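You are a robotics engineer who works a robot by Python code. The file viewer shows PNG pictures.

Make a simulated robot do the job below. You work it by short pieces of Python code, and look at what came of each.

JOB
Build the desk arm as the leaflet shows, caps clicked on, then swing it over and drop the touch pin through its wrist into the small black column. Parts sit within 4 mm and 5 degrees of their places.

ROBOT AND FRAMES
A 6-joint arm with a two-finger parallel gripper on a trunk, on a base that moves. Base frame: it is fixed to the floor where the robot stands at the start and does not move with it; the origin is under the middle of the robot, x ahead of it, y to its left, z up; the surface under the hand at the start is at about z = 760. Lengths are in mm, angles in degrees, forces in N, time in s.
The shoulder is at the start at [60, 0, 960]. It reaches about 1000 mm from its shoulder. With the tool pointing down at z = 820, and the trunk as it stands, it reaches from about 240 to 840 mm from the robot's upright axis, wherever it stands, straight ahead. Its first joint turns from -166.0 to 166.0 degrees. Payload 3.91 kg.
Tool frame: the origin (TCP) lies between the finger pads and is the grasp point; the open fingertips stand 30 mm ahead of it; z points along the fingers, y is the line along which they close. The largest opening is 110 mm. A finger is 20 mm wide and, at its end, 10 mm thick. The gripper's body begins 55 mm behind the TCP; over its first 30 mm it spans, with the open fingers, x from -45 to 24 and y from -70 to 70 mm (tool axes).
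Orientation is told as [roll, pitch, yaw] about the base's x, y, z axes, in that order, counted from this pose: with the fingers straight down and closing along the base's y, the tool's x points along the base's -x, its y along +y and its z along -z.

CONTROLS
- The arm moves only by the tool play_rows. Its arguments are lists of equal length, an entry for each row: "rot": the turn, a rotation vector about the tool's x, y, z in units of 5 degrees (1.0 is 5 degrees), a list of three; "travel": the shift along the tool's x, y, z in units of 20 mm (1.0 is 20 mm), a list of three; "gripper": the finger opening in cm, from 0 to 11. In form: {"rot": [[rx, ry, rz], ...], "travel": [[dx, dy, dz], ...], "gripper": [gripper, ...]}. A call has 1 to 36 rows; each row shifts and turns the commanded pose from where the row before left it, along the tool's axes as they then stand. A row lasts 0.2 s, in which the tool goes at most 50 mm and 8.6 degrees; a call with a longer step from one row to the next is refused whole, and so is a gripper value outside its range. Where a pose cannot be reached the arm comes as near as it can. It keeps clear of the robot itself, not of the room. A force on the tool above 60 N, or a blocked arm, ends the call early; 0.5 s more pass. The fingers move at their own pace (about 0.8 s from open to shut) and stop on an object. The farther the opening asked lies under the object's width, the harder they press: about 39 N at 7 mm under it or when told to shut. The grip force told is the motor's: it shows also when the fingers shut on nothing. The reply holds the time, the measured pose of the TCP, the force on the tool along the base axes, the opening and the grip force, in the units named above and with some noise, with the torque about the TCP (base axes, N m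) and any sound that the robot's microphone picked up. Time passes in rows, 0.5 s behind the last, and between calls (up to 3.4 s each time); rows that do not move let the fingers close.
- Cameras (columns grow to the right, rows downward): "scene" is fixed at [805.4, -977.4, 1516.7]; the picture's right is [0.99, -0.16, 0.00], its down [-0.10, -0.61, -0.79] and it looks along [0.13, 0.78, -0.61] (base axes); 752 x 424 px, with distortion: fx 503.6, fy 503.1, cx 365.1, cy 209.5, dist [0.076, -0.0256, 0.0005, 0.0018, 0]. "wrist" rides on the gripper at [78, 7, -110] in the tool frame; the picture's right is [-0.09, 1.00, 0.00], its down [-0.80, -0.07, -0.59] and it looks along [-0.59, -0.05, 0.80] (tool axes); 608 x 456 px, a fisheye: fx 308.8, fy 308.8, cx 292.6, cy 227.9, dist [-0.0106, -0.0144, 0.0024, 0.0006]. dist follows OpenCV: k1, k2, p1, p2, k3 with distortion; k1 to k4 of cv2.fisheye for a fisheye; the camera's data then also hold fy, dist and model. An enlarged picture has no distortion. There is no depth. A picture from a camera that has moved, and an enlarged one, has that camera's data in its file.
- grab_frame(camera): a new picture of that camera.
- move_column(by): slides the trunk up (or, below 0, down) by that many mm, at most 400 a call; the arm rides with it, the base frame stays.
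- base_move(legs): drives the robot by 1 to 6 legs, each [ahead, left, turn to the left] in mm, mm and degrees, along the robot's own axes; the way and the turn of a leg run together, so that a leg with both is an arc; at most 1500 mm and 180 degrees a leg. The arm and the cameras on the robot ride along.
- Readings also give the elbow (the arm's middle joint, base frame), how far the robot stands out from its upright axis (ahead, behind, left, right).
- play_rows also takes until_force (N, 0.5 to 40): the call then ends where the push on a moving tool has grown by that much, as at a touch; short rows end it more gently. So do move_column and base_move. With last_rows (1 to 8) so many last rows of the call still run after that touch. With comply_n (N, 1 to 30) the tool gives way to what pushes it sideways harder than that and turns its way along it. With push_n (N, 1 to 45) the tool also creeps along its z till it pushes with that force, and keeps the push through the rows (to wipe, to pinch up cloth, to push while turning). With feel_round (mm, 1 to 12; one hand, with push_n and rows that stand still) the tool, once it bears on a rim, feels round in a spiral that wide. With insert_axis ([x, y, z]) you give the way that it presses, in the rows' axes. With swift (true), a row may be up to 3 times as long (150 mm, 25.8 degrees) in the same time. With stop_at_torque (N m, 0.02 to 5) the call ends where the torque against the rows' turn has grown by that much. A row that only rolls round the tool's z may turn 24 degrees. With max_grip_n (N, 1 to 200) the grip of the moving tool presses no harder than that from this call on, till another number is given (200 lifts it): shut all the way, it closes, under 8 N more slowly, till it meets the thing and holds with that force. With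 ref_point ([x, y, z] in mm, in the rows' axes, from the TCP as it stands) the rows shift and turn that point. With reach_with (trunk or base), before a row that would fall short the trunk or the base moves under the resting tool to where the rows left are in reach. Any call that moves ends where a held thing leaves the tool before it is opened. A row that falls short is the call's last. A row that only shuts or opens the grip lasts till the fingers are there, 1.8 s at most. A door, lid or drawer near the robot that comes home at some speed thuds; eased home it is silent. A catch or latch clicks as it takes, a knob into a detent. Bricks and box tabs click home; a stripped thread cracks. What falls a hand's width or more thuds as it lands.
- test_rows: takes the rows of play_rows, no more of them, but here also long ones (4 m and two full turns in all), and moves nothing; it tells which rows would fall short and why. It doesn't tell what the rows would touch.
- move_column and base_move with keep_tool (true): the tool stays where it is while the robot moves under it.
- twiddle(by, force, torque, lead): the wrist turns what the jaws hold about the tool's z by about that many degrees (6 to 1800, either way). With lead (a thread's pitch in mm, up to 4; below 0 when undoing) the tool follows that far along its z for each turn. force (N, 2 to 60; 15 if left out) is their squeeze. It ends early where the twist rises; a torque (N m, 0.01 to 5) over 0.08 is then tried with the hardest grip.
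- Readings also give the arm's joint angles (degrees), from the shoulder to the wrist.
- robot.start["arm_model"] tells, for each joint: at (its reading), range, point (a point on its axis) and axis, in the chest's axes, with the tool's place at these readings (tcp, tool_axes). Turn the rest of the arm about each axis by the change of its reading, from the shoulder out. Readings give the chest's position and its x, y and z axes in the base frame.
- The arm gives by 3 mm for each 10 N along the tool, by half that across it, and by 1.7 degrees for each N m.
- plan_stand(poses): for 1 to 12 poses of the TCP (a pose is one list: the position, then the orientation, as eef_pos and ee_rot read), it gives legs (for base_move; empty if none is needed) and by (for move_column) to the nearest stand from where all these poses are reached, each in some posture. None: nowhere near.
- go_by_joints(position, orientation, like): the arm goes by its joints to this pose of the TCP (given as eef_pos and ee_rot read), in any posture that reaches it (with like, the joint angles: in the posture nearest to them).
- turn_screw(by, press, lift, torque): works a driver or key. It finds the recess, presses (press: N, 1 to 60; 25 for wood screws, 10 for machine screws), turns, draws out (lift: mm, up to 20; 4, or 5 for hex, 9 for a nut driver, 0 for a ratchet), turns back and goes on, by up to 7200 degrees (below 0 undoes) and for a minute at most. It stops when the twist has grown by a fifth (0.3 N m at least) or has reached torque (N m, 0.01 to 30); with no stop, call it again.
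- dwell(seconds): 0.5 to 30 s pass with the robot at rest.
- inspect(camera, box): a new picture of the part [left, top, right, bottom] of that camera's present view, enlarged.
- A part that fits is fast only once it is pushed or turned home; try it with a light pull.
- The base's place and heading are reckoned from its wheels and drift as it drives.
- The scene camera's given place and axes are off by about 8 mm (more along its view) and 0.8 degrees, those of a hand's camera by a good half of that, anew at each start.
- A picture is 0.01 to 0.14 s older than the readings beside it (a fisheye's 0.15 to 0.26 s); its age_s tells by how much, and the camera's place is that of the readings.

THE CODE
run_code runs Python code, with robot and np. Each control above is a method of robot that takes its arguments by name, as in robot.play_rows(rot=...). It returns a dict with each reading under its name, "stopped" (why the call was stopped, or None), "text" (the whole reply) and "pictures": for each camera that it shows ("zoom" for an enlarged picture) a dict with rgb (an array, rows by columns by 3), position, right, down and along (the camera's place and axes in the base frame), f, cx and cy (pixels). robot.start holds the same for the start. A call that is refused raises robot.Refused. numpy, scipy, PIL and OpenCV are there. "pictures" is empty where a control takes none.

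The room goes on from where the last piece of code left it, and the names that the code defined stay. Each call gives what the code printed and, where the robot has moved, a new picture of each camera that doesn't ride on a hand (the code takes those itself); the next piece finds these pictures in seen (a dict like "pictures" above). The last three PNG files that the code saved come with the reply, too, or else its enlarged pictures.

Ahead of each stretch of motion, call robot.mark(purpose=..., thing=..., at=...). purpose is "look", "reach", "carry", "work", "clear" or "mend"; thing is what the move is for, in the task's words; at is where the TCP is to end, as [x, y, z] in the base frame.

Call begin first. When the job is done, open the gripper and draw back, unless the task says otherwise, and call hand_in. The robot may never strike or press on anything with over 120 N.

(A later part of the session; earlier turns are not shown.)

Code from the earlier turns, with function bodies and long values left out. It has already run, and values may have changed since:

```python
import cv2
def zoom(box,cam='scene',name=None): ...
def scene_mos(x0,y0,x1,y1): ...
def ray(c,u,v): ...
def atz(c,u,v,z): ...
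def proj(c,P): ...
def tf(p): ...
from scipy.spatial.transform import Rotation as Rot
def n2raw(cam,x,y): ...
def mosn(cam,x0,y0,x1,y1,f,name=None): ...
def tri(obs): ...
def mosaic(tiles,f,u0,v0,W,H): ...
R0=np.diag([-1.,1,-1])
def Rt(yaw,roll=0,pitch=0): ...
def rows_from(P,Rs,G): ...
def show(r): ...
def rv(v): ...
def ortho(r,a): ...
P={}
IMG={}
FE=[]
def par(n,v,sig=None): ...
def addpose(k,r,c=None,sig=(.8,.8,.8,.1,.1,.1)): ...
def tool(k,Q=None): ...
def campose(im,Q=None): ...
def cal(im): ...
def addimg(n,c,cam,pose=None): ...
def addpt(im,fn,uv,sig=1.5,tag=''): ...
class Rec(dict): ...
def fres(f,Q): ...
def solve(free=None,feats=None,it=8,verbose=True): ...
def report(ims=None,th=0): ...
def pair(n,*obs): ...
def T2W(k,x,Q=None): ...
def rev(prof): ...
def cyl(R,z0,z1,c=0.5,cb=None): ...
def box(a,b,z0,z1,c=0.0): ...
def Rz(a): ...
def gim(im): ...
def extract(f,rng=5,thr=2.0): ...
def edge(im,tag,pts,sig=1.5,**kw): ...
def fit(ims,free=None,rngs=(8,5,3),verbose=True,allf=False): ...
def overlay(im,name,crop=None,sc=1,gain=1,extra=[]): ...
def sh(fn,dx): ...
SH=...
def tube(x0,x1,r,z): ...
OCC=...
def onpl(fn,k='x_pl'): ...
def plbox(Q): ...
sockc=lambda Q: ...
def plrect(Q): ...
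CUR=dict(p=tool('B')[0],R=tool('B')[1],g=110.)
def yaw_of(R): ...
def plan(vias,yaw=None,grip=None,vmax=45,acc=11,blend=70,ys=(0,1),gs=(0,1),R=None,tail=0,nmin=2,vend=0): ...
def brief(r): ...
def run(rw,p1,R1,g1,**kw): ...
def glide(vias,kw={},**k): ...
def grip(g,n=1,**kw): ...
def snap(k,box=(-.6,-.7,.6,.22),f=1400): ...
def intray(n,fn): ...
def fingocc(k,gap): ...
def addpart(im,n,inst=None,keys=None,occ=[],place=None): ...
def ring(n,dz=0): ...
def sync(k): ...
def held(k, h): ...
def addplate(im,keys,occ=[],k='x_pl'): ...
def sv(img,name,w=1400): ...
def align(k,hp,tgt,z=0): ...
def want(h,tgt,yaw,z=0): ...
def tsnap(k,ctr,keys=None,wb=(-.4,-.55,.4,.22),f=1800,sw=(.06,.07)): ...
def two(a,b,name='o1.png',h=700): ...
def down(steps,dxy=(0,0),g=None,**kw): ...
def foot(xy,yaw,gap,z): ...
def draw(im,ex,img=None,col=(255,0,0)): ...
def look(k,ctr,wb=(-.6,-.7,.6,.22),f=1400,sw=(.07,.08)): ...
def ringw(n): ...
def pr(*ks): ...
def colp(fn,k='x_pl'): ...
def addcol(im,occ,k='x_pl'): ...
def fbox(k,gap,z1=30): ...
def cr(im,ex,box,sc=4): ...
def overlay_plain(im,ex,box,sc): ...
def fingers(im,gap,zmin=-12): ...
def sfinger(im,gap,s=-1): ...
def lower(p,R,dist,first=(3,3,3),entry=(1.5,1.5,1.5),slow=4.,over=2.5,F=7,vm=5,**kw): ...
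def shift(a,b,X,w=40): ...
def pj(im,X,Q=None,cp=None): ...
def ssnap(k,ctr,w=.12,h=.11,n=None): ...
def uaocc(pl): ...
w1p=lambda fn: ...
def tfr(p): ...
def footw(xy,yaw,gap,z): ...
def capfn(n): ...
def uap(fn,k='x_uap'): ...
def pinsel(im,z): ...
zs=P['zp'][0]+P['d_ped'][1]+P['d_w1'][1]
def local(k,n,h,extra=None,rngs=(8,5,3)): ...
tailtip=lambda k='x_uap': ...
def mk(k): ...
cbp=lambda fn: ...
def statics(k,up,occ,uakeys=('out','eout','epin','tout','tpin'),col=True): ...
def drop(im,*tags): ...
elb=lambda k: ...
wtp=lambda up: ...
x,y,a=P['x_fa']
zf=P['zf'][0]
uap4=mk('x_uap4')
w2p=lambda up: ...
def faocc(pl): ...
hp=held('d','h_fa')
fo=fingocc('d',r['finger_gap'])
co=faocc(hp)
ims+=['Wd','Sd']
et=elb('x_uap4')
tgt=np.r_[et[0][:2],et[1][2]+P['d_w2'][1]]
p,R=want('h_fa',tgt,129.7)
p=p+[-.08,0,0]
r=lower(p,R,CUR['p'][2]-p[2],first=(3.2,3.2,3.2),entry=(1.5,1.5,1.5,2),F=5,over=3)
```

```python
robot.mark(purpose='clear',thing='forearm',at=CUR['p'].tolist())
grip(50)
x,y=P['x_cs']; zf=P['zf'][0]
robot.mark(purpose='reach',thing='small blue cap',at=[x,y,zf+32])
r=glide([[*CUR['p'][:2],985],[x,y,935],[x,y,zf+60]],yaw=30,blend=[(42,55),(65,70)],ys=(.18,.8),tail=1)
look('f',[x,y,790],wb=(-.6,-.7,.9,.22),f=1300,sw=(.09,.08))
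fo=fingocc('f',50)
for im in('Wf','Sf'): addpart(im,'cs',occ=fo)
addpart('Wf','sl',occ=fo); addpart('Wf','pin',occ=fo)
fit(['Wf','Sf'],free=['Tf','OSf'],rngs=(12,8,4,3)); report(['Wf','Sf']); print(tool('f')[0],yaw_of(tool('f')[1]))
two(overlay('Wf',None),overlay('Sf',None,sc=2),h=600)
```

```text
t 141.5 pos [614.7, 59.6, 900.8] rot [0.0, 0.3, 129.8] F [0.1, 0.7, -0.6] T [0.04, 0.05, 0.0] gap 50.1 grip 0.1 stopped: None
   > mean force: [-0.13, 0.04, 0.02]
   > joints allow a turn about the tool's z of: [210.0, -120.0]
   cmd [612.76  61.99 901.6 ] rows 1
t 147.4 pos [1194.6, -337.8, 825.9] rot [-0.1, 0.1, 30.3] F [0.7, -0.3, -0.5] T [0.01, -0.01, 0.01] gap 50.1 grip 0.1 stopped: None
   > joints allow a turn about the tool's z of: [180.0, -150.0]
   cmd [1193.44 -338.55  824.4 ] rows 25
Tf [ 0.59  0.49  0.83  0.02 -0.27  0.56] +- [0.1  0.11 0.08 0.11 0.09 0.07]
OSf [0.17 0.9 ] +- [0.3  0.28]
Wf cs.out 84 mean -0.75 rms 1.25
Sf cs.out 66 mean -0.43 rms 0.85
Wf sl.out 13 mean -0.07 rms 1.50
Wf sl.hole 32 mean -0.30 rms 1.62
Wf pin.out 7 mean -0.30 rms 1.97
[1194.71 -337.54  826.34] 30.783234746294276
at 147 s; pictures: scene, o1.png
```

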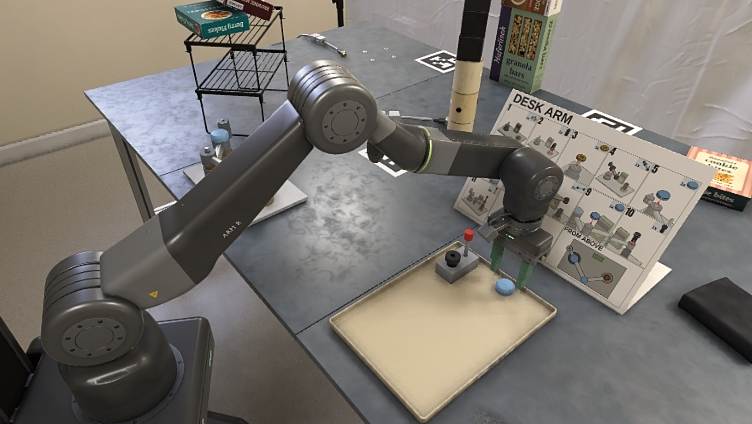

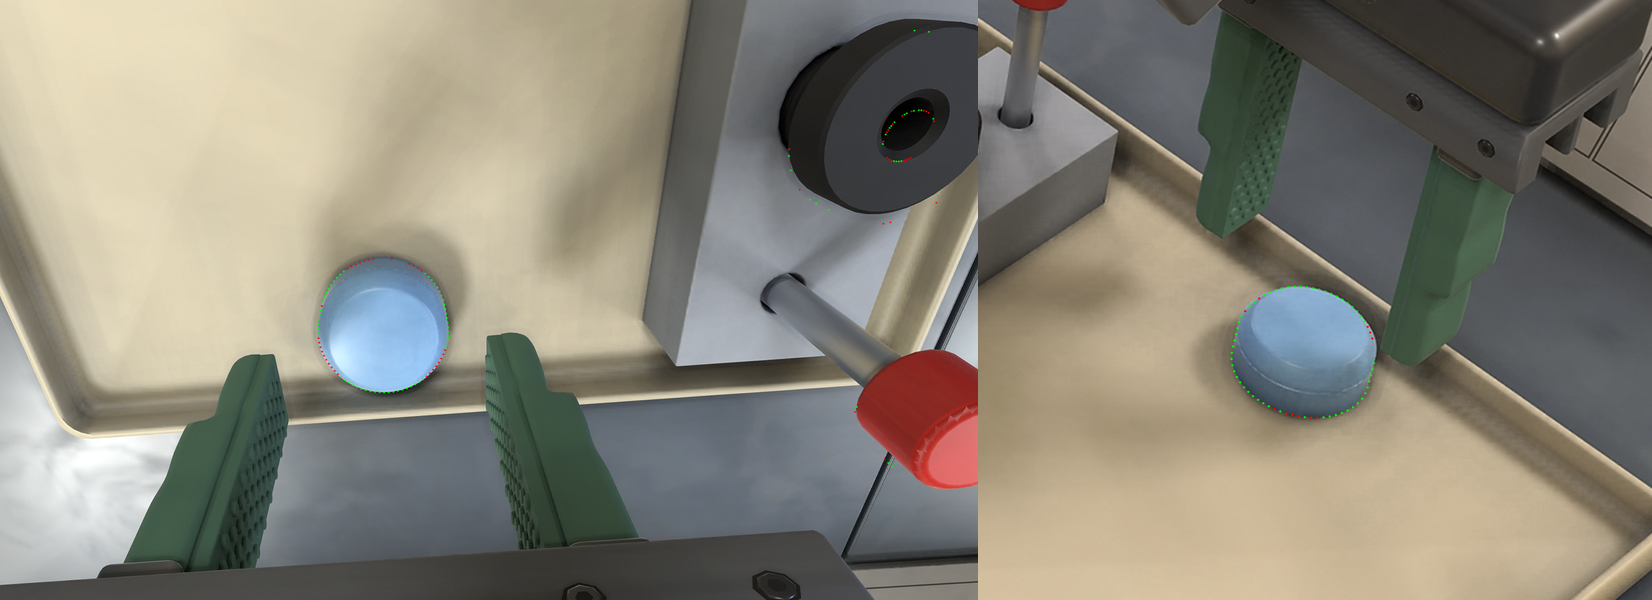

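```python
drop('Wf','sl.out','sl.hole','pin.out'); P['Tf'][:]=0
fit(['Wf','Sf'],free=['Tf','OSf'],rngs=(8,4,3)); print(tool('f')[0],yaw_of(tool('f')[1]))
ssnap('f',[1120,-270,815],.06,.07,n='Sf2')
A=IMG['TR0'];B=IMG['Sf2']; h_,w_=B['rgb'].shape[:2]; u0=int(A['cx']-B['cx']); v0=int(A['cy']-B['cy'])
wm=np.float32([[1,0,u0],[0,1,v0]]); a=cv2.warpAffine(A['rgb'],wm,(w_,h_),flags=cv2.WARP_INVERSE_MAP).mean(2); b=B['rgb'].mean(2); b*=np.median(a)/np.median(b)
dimg=np.clip(np.dstack([a,b,b]),0,255).astype(np.uint8)
ex=[intray('sl',SH['sl'][k])(P) for k in('out','hole')]+[intray('pin',SH['pin'][k])(P) for k in('out','stem')]
two(cv2.resize(dimg,None,fx=2,fy=2,interpolation=cv2.INTER_CUBIC),draw('Wf',ex)[:1100,1200:],h=800)
```

```text
Tf [ 1.29  0.69  0.04  0.01 -0.02 -0.  ] +- [0.17 0.13 0.27 0.12 0.12 0.15]
OSf [0.18 0.9 ] +- [0.3  0.28]
[1195.41 -337.34  825.55] 30.22593143332264
at 147 s; pictures: o1.png
```

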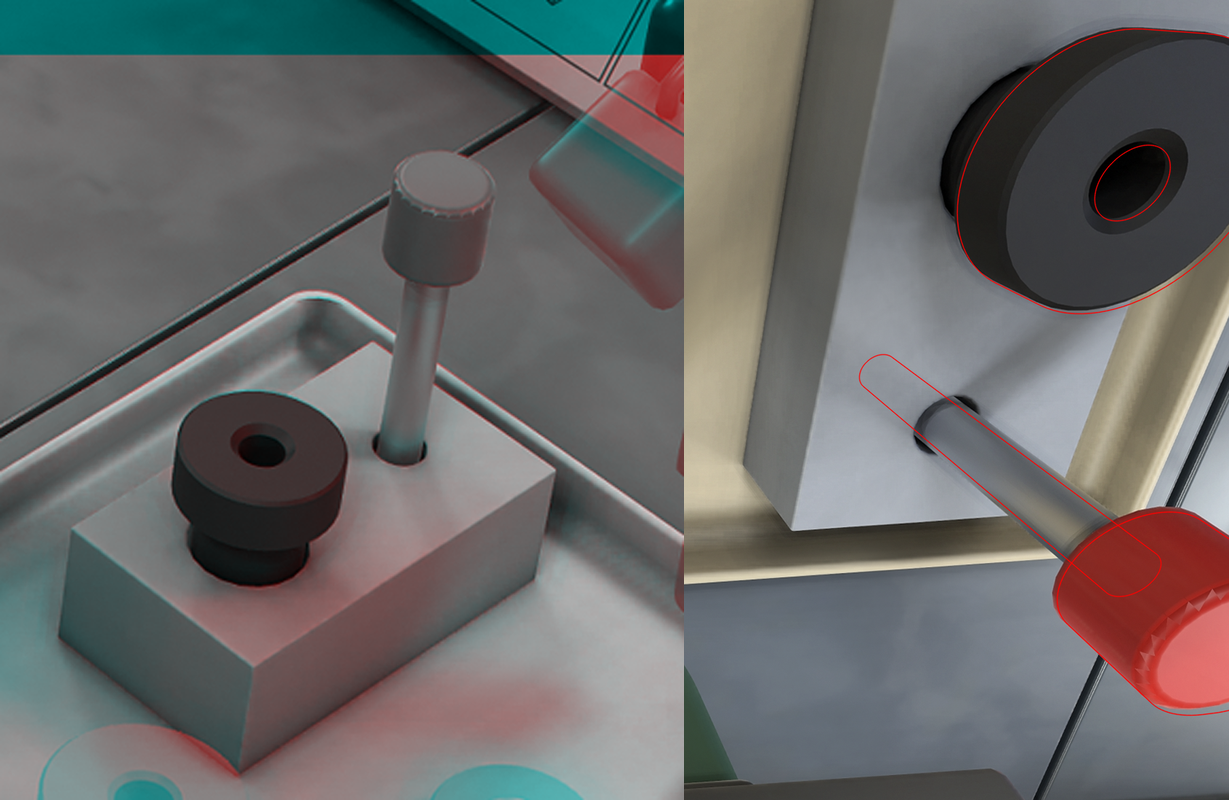

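```python
sync('f'); x,y=P['x_cs']; zf=P['zf'][0]
r=glide([[x,y,zf+48],[x,y,zf+32.3]],R=Rt(30),vmax=5,acc=4,blend=3,kw=dict(until_force=4))
r=grip(20,2); assert 31<r['finger_gap']<38
par('x_uap5',P['x_uap4']+[0,0,.85,0,0,0],[2,1,1,.4,.2,.2]); uap5=mk('x_uap5')
et=elb('x_uap5')
par('h_cs',[0,0,-31.3,0,0,0],[2,.5,2,1,1,.01])
p,R=want('h_cs',et[0]+[0,0,11],20)
robot.mark(purpose='carry',thing='small blue cap',at=[p[0],p[1],et[0][2]-9+31.3])
r=glide([[x,y,975],[p[0],p[1],985],p],yaw=20,blend=[(75,85),(80,32)],ys=(.3,.85),tail=1)
look('g',et[0]+[30,0,-25],wb=(-.9,-.8,.8,.22),f=1300,sw=(.09,.09))
par('x_fap',[-48.9-(P['x_pl'][2]+P['x_uap5'][0]),0,.8,0,0,0],[3,.7,.7,.3,.2,.2])
def mkf(up,k):
    def place(fn):
        def g(Q):
            v=Q[k]; return (fn(Q)@rv([v[1],v[2],0]).T+[v[4],v[5],0])@Rz(v[0]).T+[Q['Lu'][0],0,Q['d_u1'][1]+Q['d_w2'][1]+v[3]]
        return up(g)
    return place
fap5=mkf(uap5,'x_fap')
def assembled(k,up,fp,occ,fakeys=None):
    fo_=faocc(fp); w2o=[w2p(up)(SH['w2']['out'])]
    statics(k,up,occ+fo_+w2o,uakeys=('out','eout'))
    for im in('W'+k,'S'+k):
        addpart(im,'fa','fap',keys=fakeys or ['out','out2','hole2'],occ=occ,place=fp)
        edge(im,'wtp.out',wtp(up)(SH['wt']['out']),occ=occ+[cbp(SH['cb']['out'])],ang=[(170,370)] if im[0]=='S' else None); edge(im,'wtp.hole',wtp(up)(SH['wt']['hole']),occ=occ)
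hp=held('g','h_cs'); fo=fingocc('g',r['finger_gap']); co=[hp(SH['cs']['out'])]
assembled('g',uap5,fap5,fo+co)
for im in('Wg','Sg'): addpart(im,'cs','hcs',occ=fo,place=hp)
two(overlay('Wg',None),overlay('Sg',None,sc=2))
```

```text
t 149.3 pos [1194.0, -339.4, 796.5] rot [-0.1, 0.2, 29.8] F [0.0, 0.0, 0.5] T [0.02, -0.01, -0.02] gap 50.1 grip 0.0 stopped: None
   > joints allow a turn about the tool's z of: [180.0, -150.0]
   cmd [1193.44 -338.55  796.7 ] rows 8
t 150.3 pos [1193.7, -339.7, 796.6] rot [-0.1, 0.2, 29.8] F [-0.3, -0.1, 0.1] T [-0.02, 0.02, -0.02] gap 34.6 grip 39.1 stopped: None
   > mean force: [-0.34, 0.04, 0.11]
   > joints allow a turn about the tool's z of: [180.0, -150.0]
   cmd [1193.44 -338.55  796.7 ] rows 2
t 156.2 pos [611.6, 61.9, 946.9] rot [0.0, 0.2, 19.9] F [-0.8, -0.2, -0.2] T [0.02, 0.0, 0.0] gap 34.6 grip 38.9 stopped: None
   > joints allow a turn about the tool's z of: [100.0, -230.0]
   cmd [611.91  61.6  948.86] rows 26
at 156 s; pictures: scene, o1.png
```

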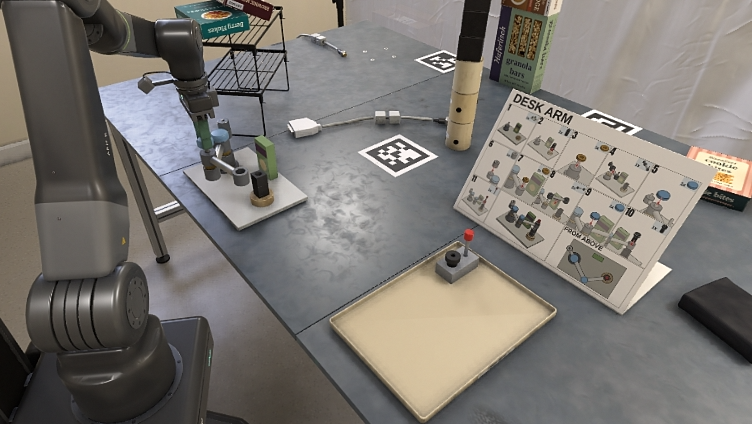

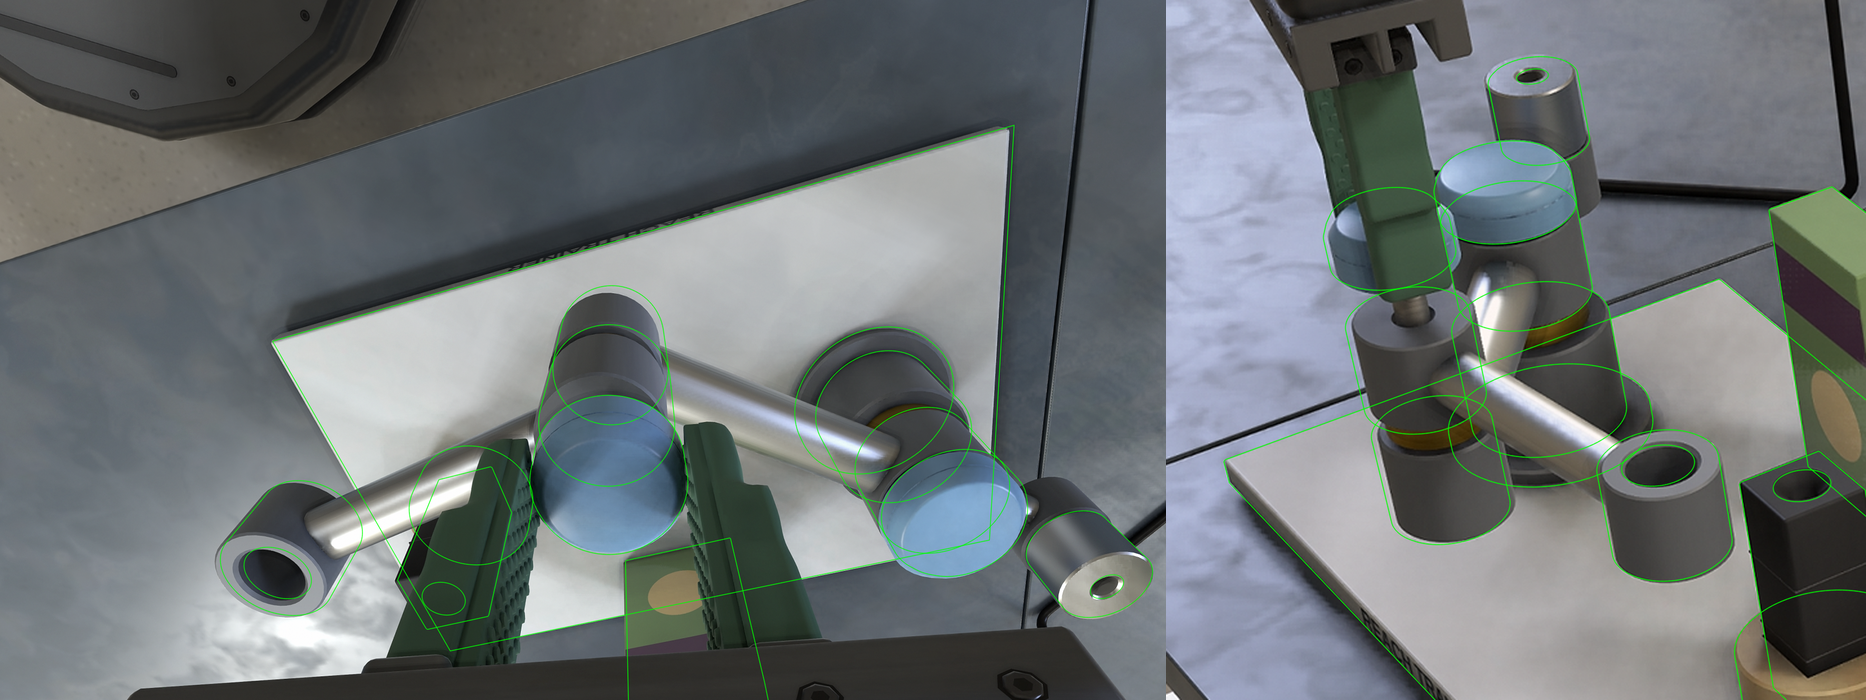

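```python
P['x_uap5'][0]+=1.0; P['x_fap'][0]-=1.8
edge('Sg','uap.epin',uap5(SH['ua']['epin']),occ=fo+co,sel=lambda X,p:X[:,2]>zs+71)
drop('Wg','colp.hole','colp.out','pl.sock')
fit(['Wg','Sg'],free=['Tg','h_cs','x_uap5','x_fap','OSg'],rngs=(12,8,5,3))
ims+=['Wg','Sg']; fit(ims,rngs=(2.5,),verbose=False); pr('x_pl','zp','Tg','h_cs','x_uap5','x_fap','OSg','Lu','Lf'); report(['Wg','Sg'],th=.8)
et=elb('x_uap5'); print(et); dl=align('g',hp,et[0])
two(overlay('Wg',None,crop=(380,450,2210,1250)),overlay('Sg',None,sc=3,crop=(110,20,500,460)),h=560)
```

```text
Tg [-0.72  0.89 -0.31 -0.06  0.    0.03] +- [0.09 0.11 0.08 0.03 0.03 0.02]
h_cs [  0.69   0.02 -32.83   0.03  -0.08  -0.  ] +- [0.16 0.1  0.23 0.88 0.76 0.01]
x_uap5 [-36.27  -0.14   0.78   0.15  -0.14  -0.13] +- [0.04 0.13 0.06 0.1  0.07 0.07]
x_fap [46.81  0.19  1.    0.05 -0.2   0.08] +- [0.05 0.18 0.13 0.18 0.09 0.09]
OSg [0.18 0.29] +- [0.13 0.14]
x_pl [628.01 186.3  -60.13] +- [0.35 0.37 0.04]
zp [773.55] +- [0.4]
Tg [-0.64  0.77 -0.3  -0.04 -0.01  0.04] +- [0.33 0.34 0.3  0.05 0.05 0.04]
h_cs [  0.52   0.04 -32.66   0.06   0.16   0.  ] +- [0.22 0.11 0.4  0.88 0.79 0.01]
x_uap5 [-36.28  -0.12   0.79   0.11  -0.11  -0.12] +- [0.04 0.13 0.07 0.17 0.09 0.07]
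x_fap [46.82  0.17  1.02  0.02 -0.2   0.06] +- [0.05 0.19 0.14 0.2  0.09 0.1 ]
OSg [0.17 0.3 ] +- [0.17 0.2 ]
Lu [124.7   59.89] +- [0.12 0.08]
Lf [114.84] +- [0.11]
Wg pl.ped 44 mean -0.21 rms 0.99
Wg pl.green 20 mean -0.33 rms 0.81
Sg pl.ped 21 mean 0.33 rms 0.81
Sg pl.sock 13 mean 0.47 rms 0.98
Wg wtp.out 72 mean -0.53 rms 0.94
Sg hcs.out 6 mean 0.94 rms 1.52
[[614.01  61.39 906.94]
 [613.98  62.07 857.96]]
tcp [611.25  62.96 947.38] yaw 19.98 tool tilt [0.09 0.07] 
part [611.67  63.13 914.72] lean deg [0.26 0.07] heading 19.98 
target [614.01  61.39 906.94] delta [ 2.33 -1.74 -7.78]
at 156 s; pictures: o1.png
```

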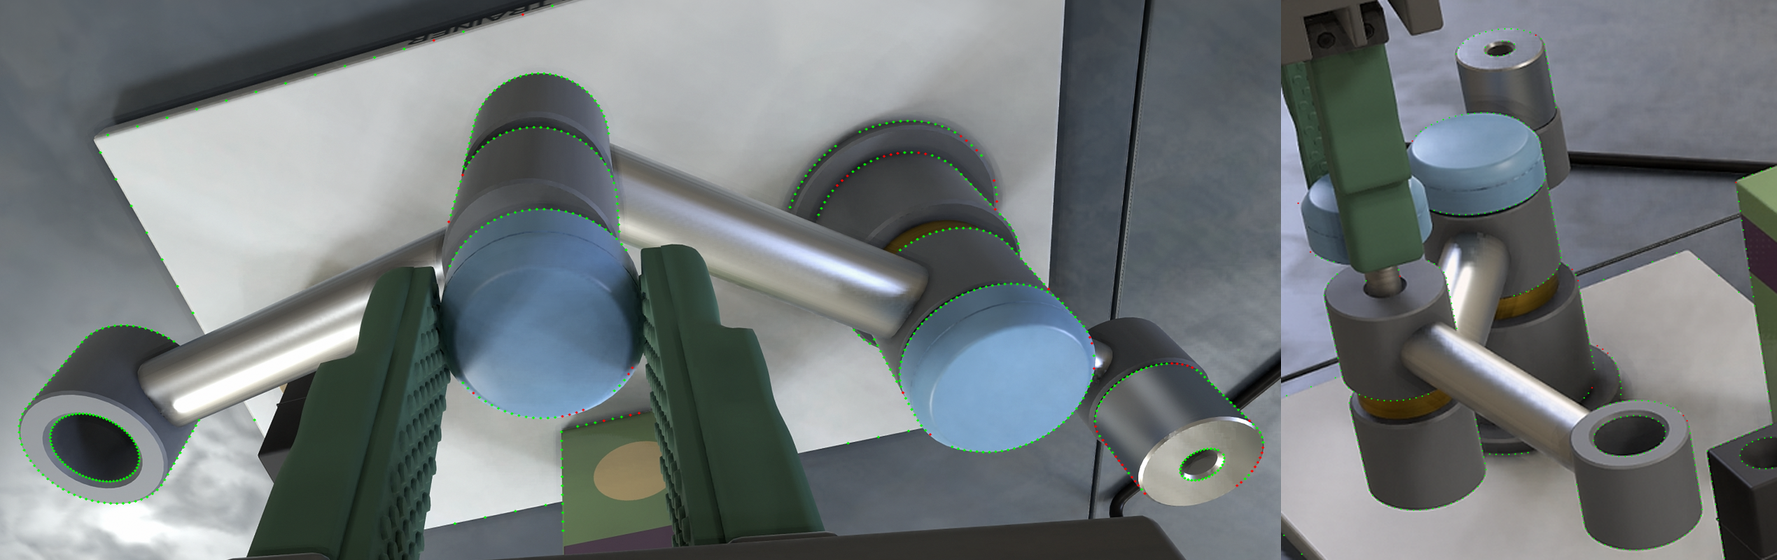

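```python
sync('g'); ax=(et[0]-et[1])/np.linalg.norm(et[0]-et[1])
Rl=Rot.from_rotvec(np.cross([0,0,1],ax)).as_matrix(); R=Rl@Rt(20)
hubtop=et[1]+ax*(P['d_w2'][1]+P['d_f1'][1]); tgt=np.r_[(et[0][:2]*2+hubtop[:2])/3,hubtop[2]+1.5]
p=tgt-R@(R0@P['h_cs'][:3]); print(p,hubtop)
r=lower(p,R,CUR['p'][2]-p[2],first=(1.8,1.8,1.8),entry=(1.5,1.5,1.5),F=7,vm=1.6,over=3)
snap('h',(-.5,-.6,.4,.22),1600); ssnap('h',hubtop+[20,0,-10],.06,.06)
two(IMG['Wh']['rgb'],IMG['Sh']['rgb'],h=600)
```

```text
[613.55  60.76 931.29] [614.    61.52 897.13]
t 159.4 pos [614.3, 59.2, 930.6] rot [0.7, -0.4, 20.0] F [-1.5, -0.3, 6.4] T [0.0, 0.07, 0.03] gap 34.6 grip 39.5 stopped: None
   > joints allow a turn about the tool's z of: [100.0, -230.0]
   cmd [613.55  60.76 928.29] rows 14
   rows 14 expected z 931.2876970008432
at 159 s; pictures: scene, o1.png
```

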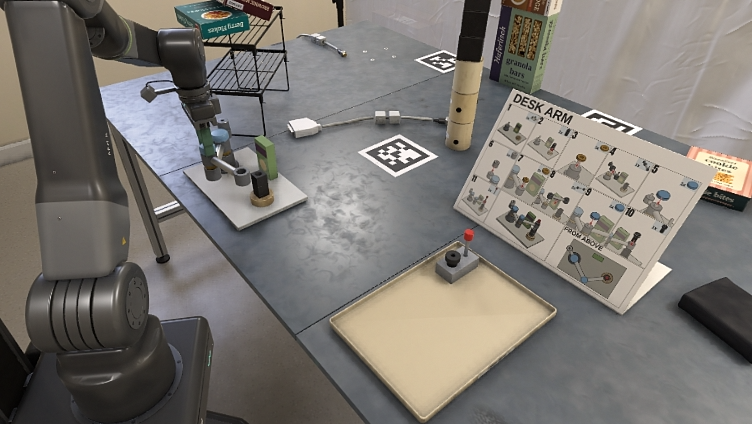

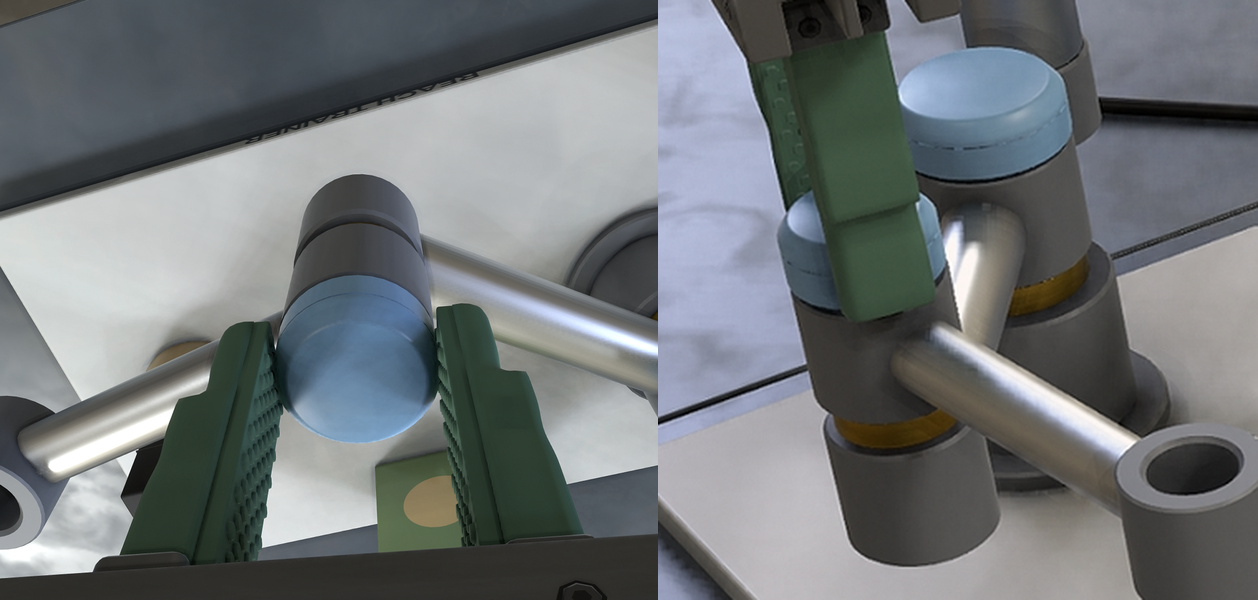

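```python
robot.mark(purpose='work',thing='small blue cap',at=[CUR['p'][0],CUR['p'][1],929.5])
r=down([1]*5,until_force=16)
ssnap('h',hubtop+[20,0,-10],.06,.06,n='tmp'); two(IMG['Sh']['rgb'],IMG['tmp']['rgb'],h=640)
```

```text
t 160.6 pos [613.6, 59.3, 929.7] rot [0.9, -0.4, 20.0] F [0.6, -2.6, 13.7] T [0.05, 0.02, -0.04] gap 34.6 grip 39.5 stopped: None
   > joints allow a turn about the tool's z of: [100.0, -230.0]
   > heard: snap
   cmd [613.55  60.76 923.29] rows 5
at 161 s; pictures: scene, o1.png
```

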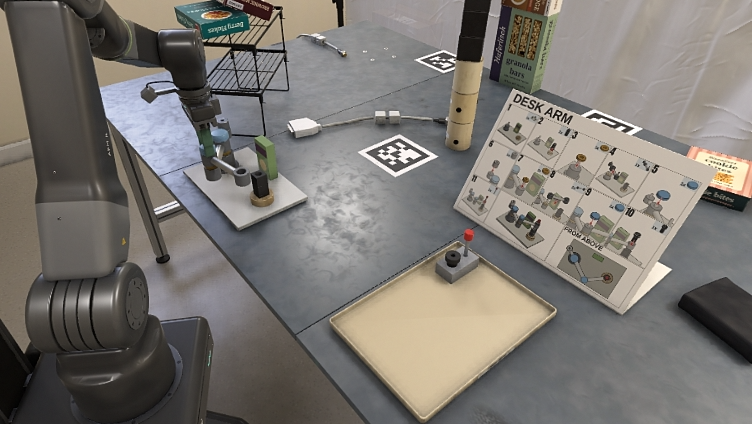

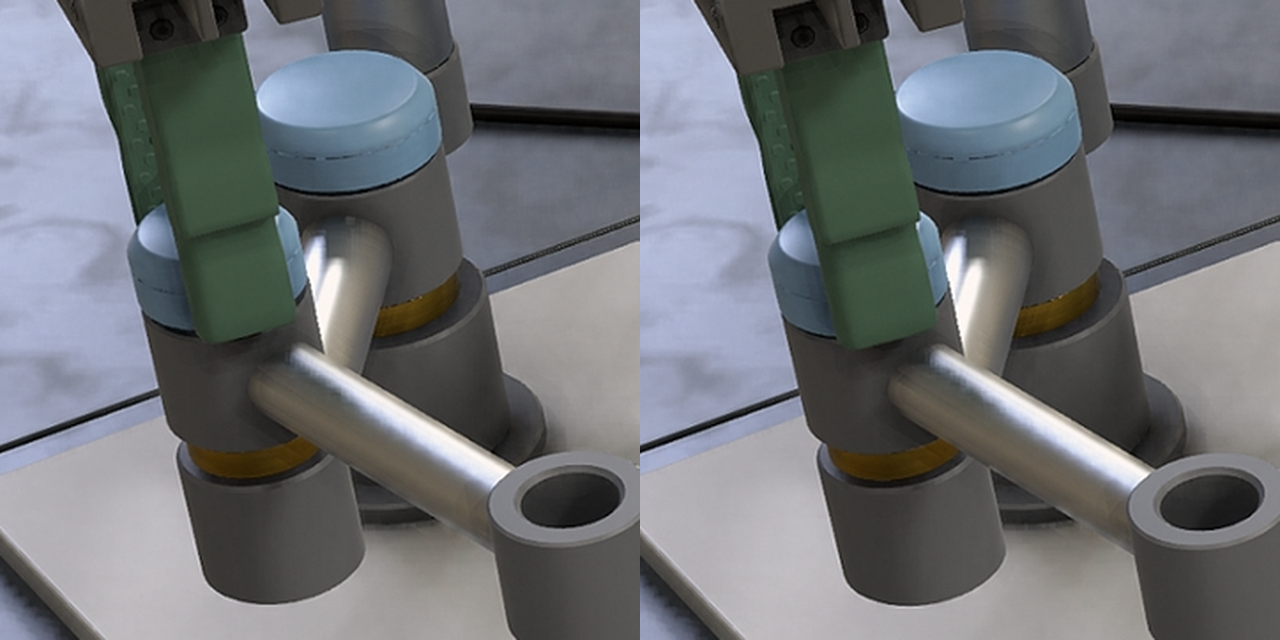

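```python
r=down([-2.5,-2.5,-2,-1.5,-1.3,-1,0,0,0])
ssnap('h',hubtop+[20,0,-10],.06,.06,n='tmp2'); two(IMG['tmp']['rgb'],IMG['tmp2']['rgb'],h=640)
```

```text
t 162.5 pos [615.7, 61.7, 932.0] rot [0.3, -0.2, 20.1] F [0.7, 7.5, -6.2] T [-0.13, 0.02, 0.0] gap 34.6 grip 39.5 stopped: None
   > mean force: [0.06, 7.0, -6.57]
   > joints allow a turn about the tool's z of: [100.0, -230.0]
   cmd [613.55  60.76 934.09] rows 9
at 163 s; pictures: scene, o1.png
```

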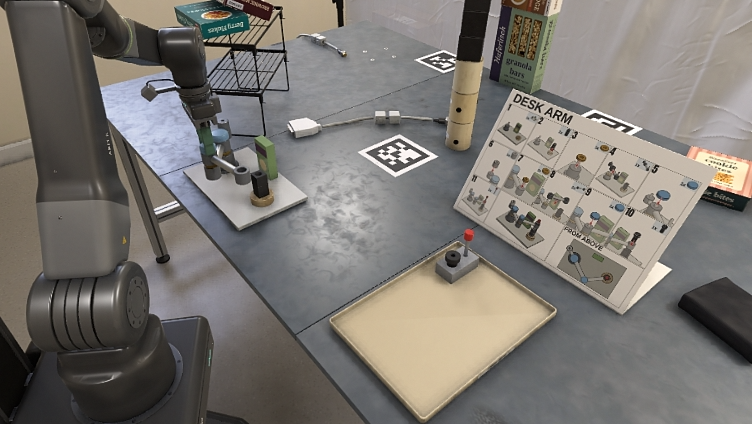

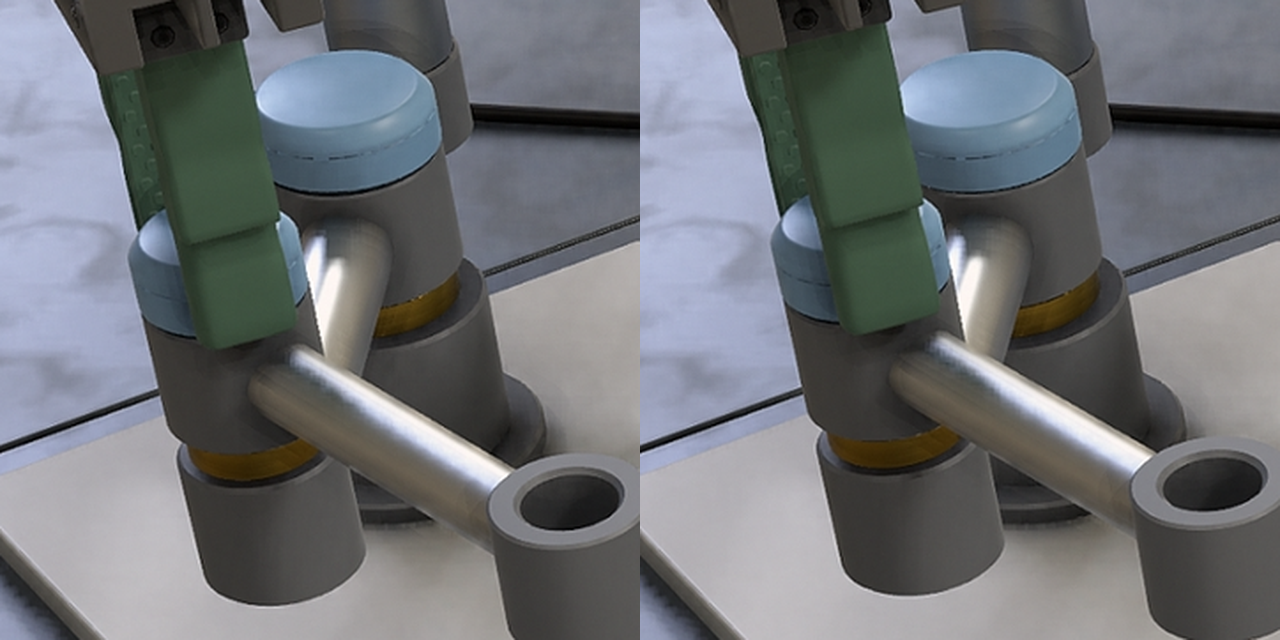

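```python
robot.mark(purpose='clear',thing='small blue cap',at=[CUR['p'][0],CUR['p'][1],930])
Pp=np.array([CUR['p'],CUR['p']+[0,0,-2.2],CUR['p']+[0,0,-4.2],CUR['p']+[0,0,-4.2]])
r=run(rows_from(Pp,[CUR['R']]*4,[20,20,46]),Pp[-1],CUR['R'],46)
x,y=P['x_sl']; zf=P['zf'][0]
robot.mark(purpose='reach',thing='black sleeve',at=[x,y,836])
r=glide([[*CUR['p'][:2],990],[x,y,935],[x,y,862]],yaw=30,blend=[(35,55),(70,55)],ys=(.18,.8),tail=1)
look('i',[x+15,y,815],wb=(-.6,-.7,.6,.22),f=1400,sw=(.07,.08))
fo=fingocc('i',46)
P['d_pin'][3]=3.95; P['d_sl'][3]=9.8
for im in('Wi','Si'): addpart(im,'sl',occ=fo)
addpart('Si','pin',occ=fo)
fit(['Wi','Si'],free=['Ti','OSi'],rngs=(12,8,4,3)); report(['Wi','Si']); print(tool('i')[0],yaw_of(tool('i')[1]))
two(overlay('Wi',None),overlay('Si',None,sc=2),h=700)
```

```text
t 163.6 pos [613.4, 60.6, 929.5] rot [0.7, -0.5, 20.0] F [0.4, -0.5, 0.2] T [0.01, 0.0, -0.03] gap 45.4 grip 0.0 stopped: None
   > joints allow a turn about the tool's z of: [100.0, -230.0]
   cmd [613.55  60.76 929.89] rows 3
t 168.9 pos [1103.2, -281.0, 862.7] rot [0.1, 0.0, 29.8] F [-0.1, -0.5, 0.3] T [-0.02, -0.03, 0.0] gap 45.4 grip 0.1 stopped: None
   > joints allow a turn about the tool's z of: [180.0, -160.0]
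   cmd [1101.87 -279.74  862.  ] rows 22
Ti [ 0.93 -0.94 -0.17 -0.03  0.02  0.  ] +- [0.14 0.12 0.22 0.12 0.12 0.15]
OSi [-0.13  0.48] +- [0.31 0.25]
Wi sl.out 90 mean -0.09 rms 0.54
Wi sl.hole 38 mean -0.42 rms 0.63
Si sl.out 48 mean -0.00 rms 0.28
Si sl.hole 13 mean -0.00 rms 0.34
[1103.43 -281.3   862.4 ] 29.83980787954041
at 169 s; pictures: scene, o1.png
```

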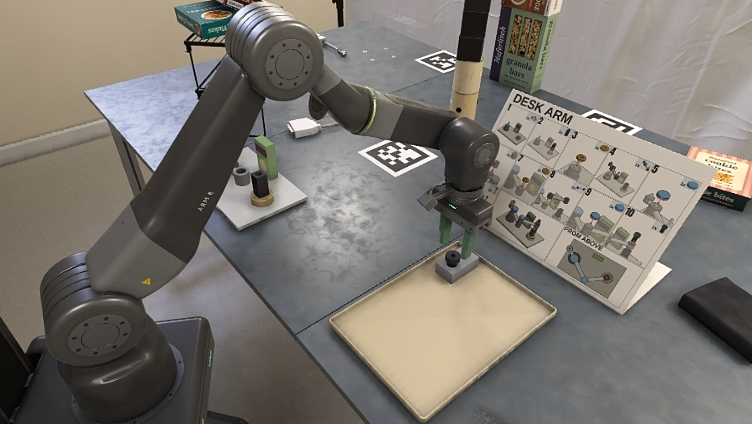

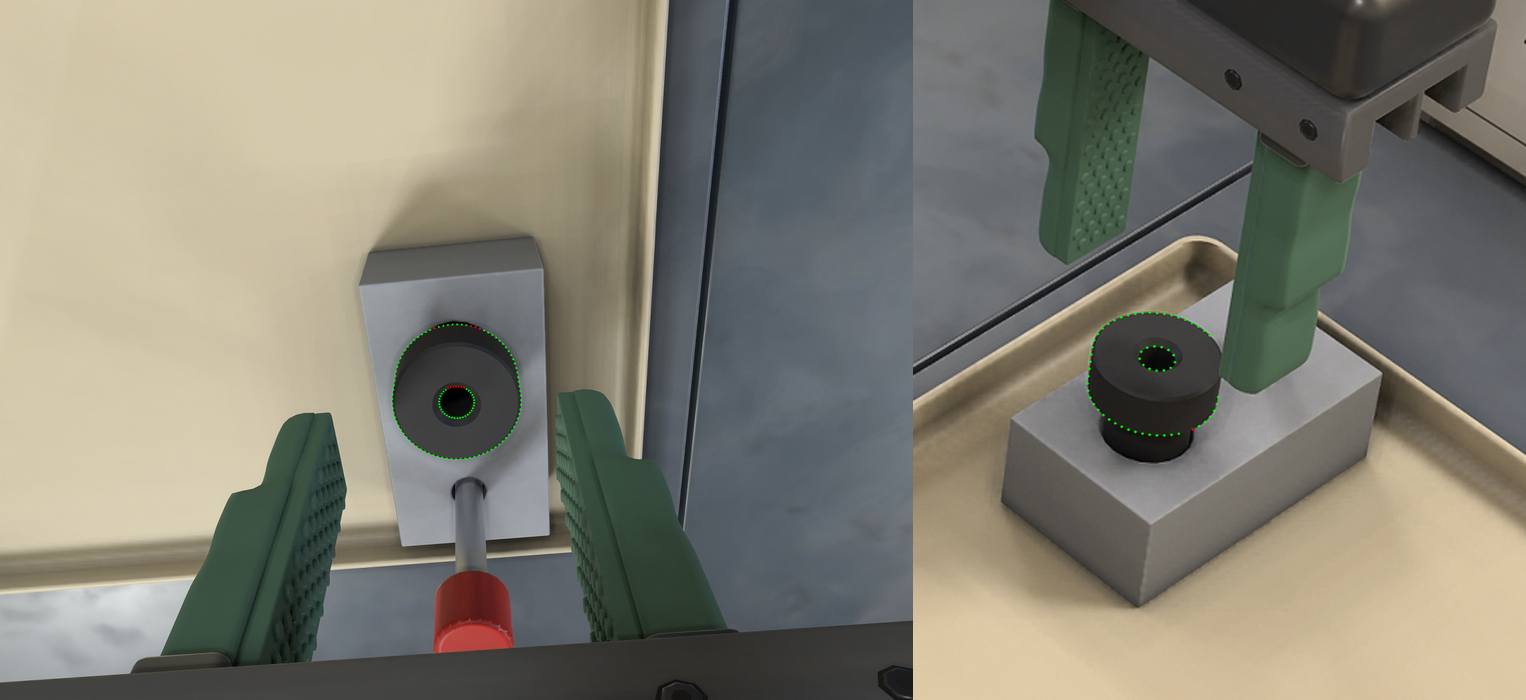

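```python
sync('i'); x,y=P['x_sl']; zf=P['zf'][0]; zg=zf+P['d_sl'][2]+32
r=glide([[x,y,zg+16],[x,y,zg]],R=Rt(30),vmax=9,acc=6,blend=4)
r=grip(20,2); assert 25<r['finger_gap']<32
wr=lambda fp:fp(lambda Q:np.array([[Q['Lf'][0],0,Q['d_f2'][1]],[Q['Lf'][0],0,0]]))(P)
wt_=wr(fap5); print(wt_)
par('h_sl',[0,0,zf-zg,0,0,0],[2,.5,2,1.5,1,.01])
p,R=want('h_sl',wt_[0]+[0,0,12],25)
robot.mark(purpose='carry',thing='black sleeve',at=[p[0],p[1],wt_[0][2]+32])
r=glide([[x,y,995],[p[0],p[1],1008],p],yaw=25,blend=[(105,105),(75,27)],ys=(.3,.85),acc=9,tail=1)
look('j',wt_[0]+[-25,30,10],wb=(-.6,-.8,1.0,.22),f=1400,sw=(.10,.10))
par('x_uap6',P['x_uap5'].copy(),[2,.7,.7,.4,.2,.2]); uap6=mk('x_uap6'); par('x_fap6',P['x_fap'].copy(),[3,.7,.7,.3,.2,.2]); fap6=mkf(uap6,'x_fap6')
par('csz',[.7],[.5])
csp=lambda up:(lambda fn:up(lambda Q:fn(Q)+[Q['Lu'][0],0,Q['d_u1'][1]+Q['d_w2'][1]+Q['d_f1'][1]+Q['csz'][0]]))
hp=held('j','h_sl'); fo=fingocc('j',r['finger_gap']); co=[hp(SH['sl']['out']),hp(SH['sl']['stem'])]
assembled('j',uap6,fap6,fo+co+[csp(uap6)(SH['cs']['out'])])
for im in('Wj','Sj'):
    addpart(im,'sl','hsl',occ=fo,place=hp); edge(im,'hsl.stem',hp(SH['sl']['stem']),occ=fo+co[:1]); edge(im,'csp.out',csp(uap6)(SH['cs']['out']),occ=fo+co)
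two(overlay('Wj',None),overlay('Sj',None,sc=2))
```

```text
t 170.1 pos [1102.1, -279.3, 837.3] rot [-0.1, 0.1, 30.3] F [0.3, 0.6, 0.4] T [0.02, -0.01, 0.0] gap 45.4 grip 0.1 stopped: None
   > joints allow a turn about the tool's z of: [180.0, -160.0]
   cmd [1101.87 -279.74  836.44] rows 5
t 171.1 pos [1101.7, -278.9, 836.8] rot [-0.3, -0.2, 30.2] F [0.2, -0.5, 1.1] T [0.01, -0.01, 0.0] gap 29.0 grip 33.7 stopped: None
   > mean force: [0.12, -0.5, 0.19]
   > joints allow a turn about the tool's z of: [180.0, -160.0]
   cmd [1101.87 -279.74  836.44] rows 2
[[688.62 -26.14 893.81]
 [688.33 -25.27 863.89]]
t 176.0 pos [687.3, -25.5, 977.6] rot [-0.2, -0.1, 25.2] F [-0.1, -0.2, -0.5] T [0.0, -0.02, 0.01] gap 29.0 grip 32.9 stopped: None
   > joints allow a turn about the tool's z of: [120.0, -220.0]
   cmd [688.62 -26.14 977.76] rows 21
at 176 s; pictures: scene, o1.png
```

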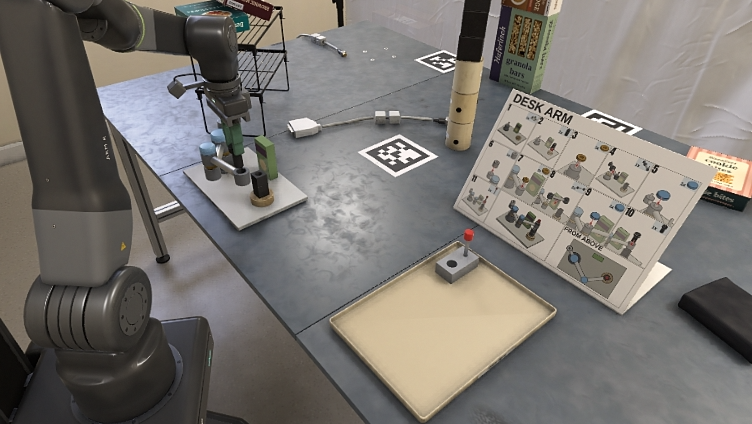

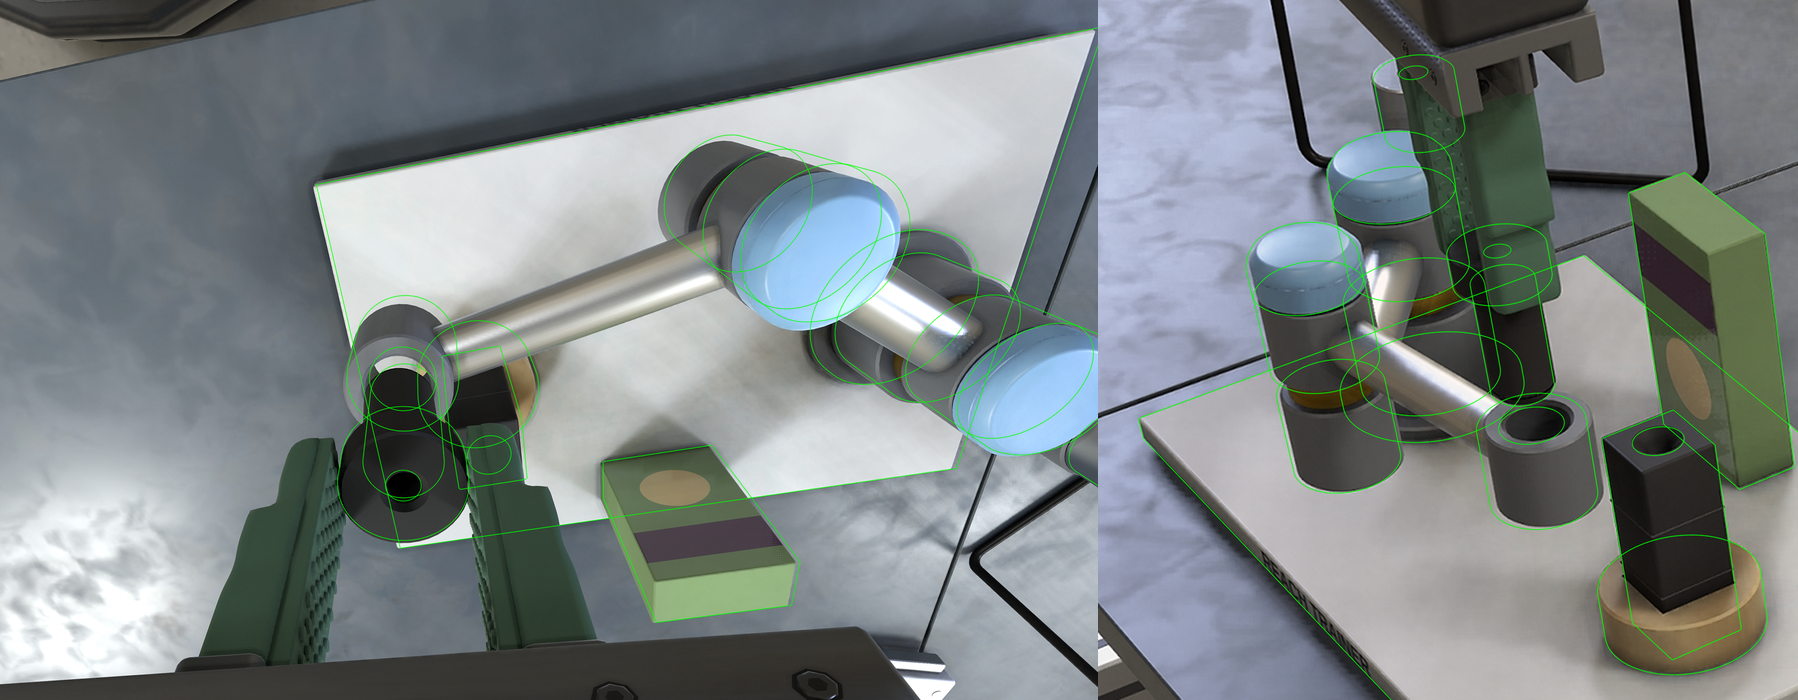

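```python
par('slb',[1.5,1.],[3,.5])
SH['sl']['stem']=lambda Q:cyl(Q['d_sl'][3],Q['slb'][0],Q['d_sl'][2],.01,Q['slb'][1])
co=[hp(SH['sl']['out']),hp(SH['sl']['stem'])]
for im in('Wj','Sj'): edge(im,'hsl.stem',hp(SH['sl']['stem']),occ=fo+co[:1])
drop('Wj','wtp.out','wtp.hole','colp.hole','colp.out'); drop('Sj','wtp.hole')
P['x_uap6'][0]+=.7; P['x_fap6'][0]-=.3
fit(['Wj','Sj'],free=['Tj','h_sl','x_uap6','x_fap6','OSj','slb','csz'],rngs=(14,10,6,3))
ims+=['Wi','Si','Wj','Sj']; fit(ims,rngs=(2.5,),verbose=False); pr('x_pl','zp','Tj','h_sl','x_uap6','x_fap6','OSj','slb','csz','d_sl','d_f2'); report(['Wj','Sj'],th=.8)
wt_=wr(fap6); print(wt_); dl=align('j',hp,wt_[0],z=P['slb'][0])
two(overlay('Wj',None,crop=(560,520,1400,1300),gain=1.5),overlay('Sj',None,sc=3,crop=(100,150,600,590),gain=1.5),h=750)
```

```text
Tj [-0.99  0.93  0.11  0.06  0.    0.  ] +- [0.1  0.12 0.11 0.04 0.03 0.02]
h_sl [  1.21  -1.5  -72.07  -1.87  -0.53   0.  ] +- [0.12 0.07 0.17 0.1  0.18 0.01]
x_uap6 [-35.7   -0.23   0.74   0.06  -0.16  -0.16] +- [0.04 0.05 0.07 0.15 0.1  0.05]
x_fap6 [46.76  0.28  0.99 -0.04 -0.27  0.08] +- [0.05 0.15 0.11 0.18 0.06 0.06]
OSj [0.01 0.16] +- [0.13 0.14]
slb [-0.18  1.03] +- [0.45 0.46]
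csz [0.62] +- [0.2]
x_pl [628.06 186.16 -60.12] +- [0.34 0.36 0.04]
zp [773.58] +- [0.39]
Tj [-0.96  0.89  0.06  0.04 -0.01 -0.01] +- [0.28 0.3  0.29 0.05 0.04 0.04]
h_sl [  1.24  -1.53 -72.21  -1.93  -0.46   0.  ] +- [0.16 0.11 0.39 0.13 0.24 0.01]
x_uap6 [-35.71  -0.23   0.72   0.03  -0.15  -0.16] +- [0.04 0.06 0.08 0.19 0.11 0.05]
x_fap6 [46.76  0.3   1.01 -0.01 -0.25  0.05] +- [0.05 0.15 0.11 0.2  0.07 0.07]
OSj [0.03 0.15] +- [0.17 0.19]
slb [0.03 1.05] +- [0.51 0.46]
csz [0.61] +- [0.23]
d_sl [15.   51.59 40.02  9.86  4.15] +- [0.05 0.16 0.17 0.09 0.02]
d_f2 [16.95 29.92 10.15] +- [0.02 0.08 0.01]
Wj pl.rect 52 mean -0.28 rms 1.08
Wj pl.flange 32 mean 0.27 rms 1.10
Sj pl.plate 25 mean 0.59 rms 1.02
Sj pl.ped 1 mean -1.17 rms 1.17
Sj pl.sock 64 mean -0.07 rms 1.02
Sj hsl.out 8 mean 0.79 rms 0.99
Sj csp.out 55 mean 0.21 rms 0.88
[[690.73 -25.52 893.72]
 [690.42 -24.63 863.81]]
tcp [686.74 -24.79 977.63] yaw 25.09 tool tilt [-0.14 -0.01] 
part [688.69 -25.64 905.45] lean deg [-1.38  1.53] heading 25.10 
target [690.73 -25.52 893.72] delta [  2.04   0.12 -11.73]
at 176 s; pictures: o1.png
```

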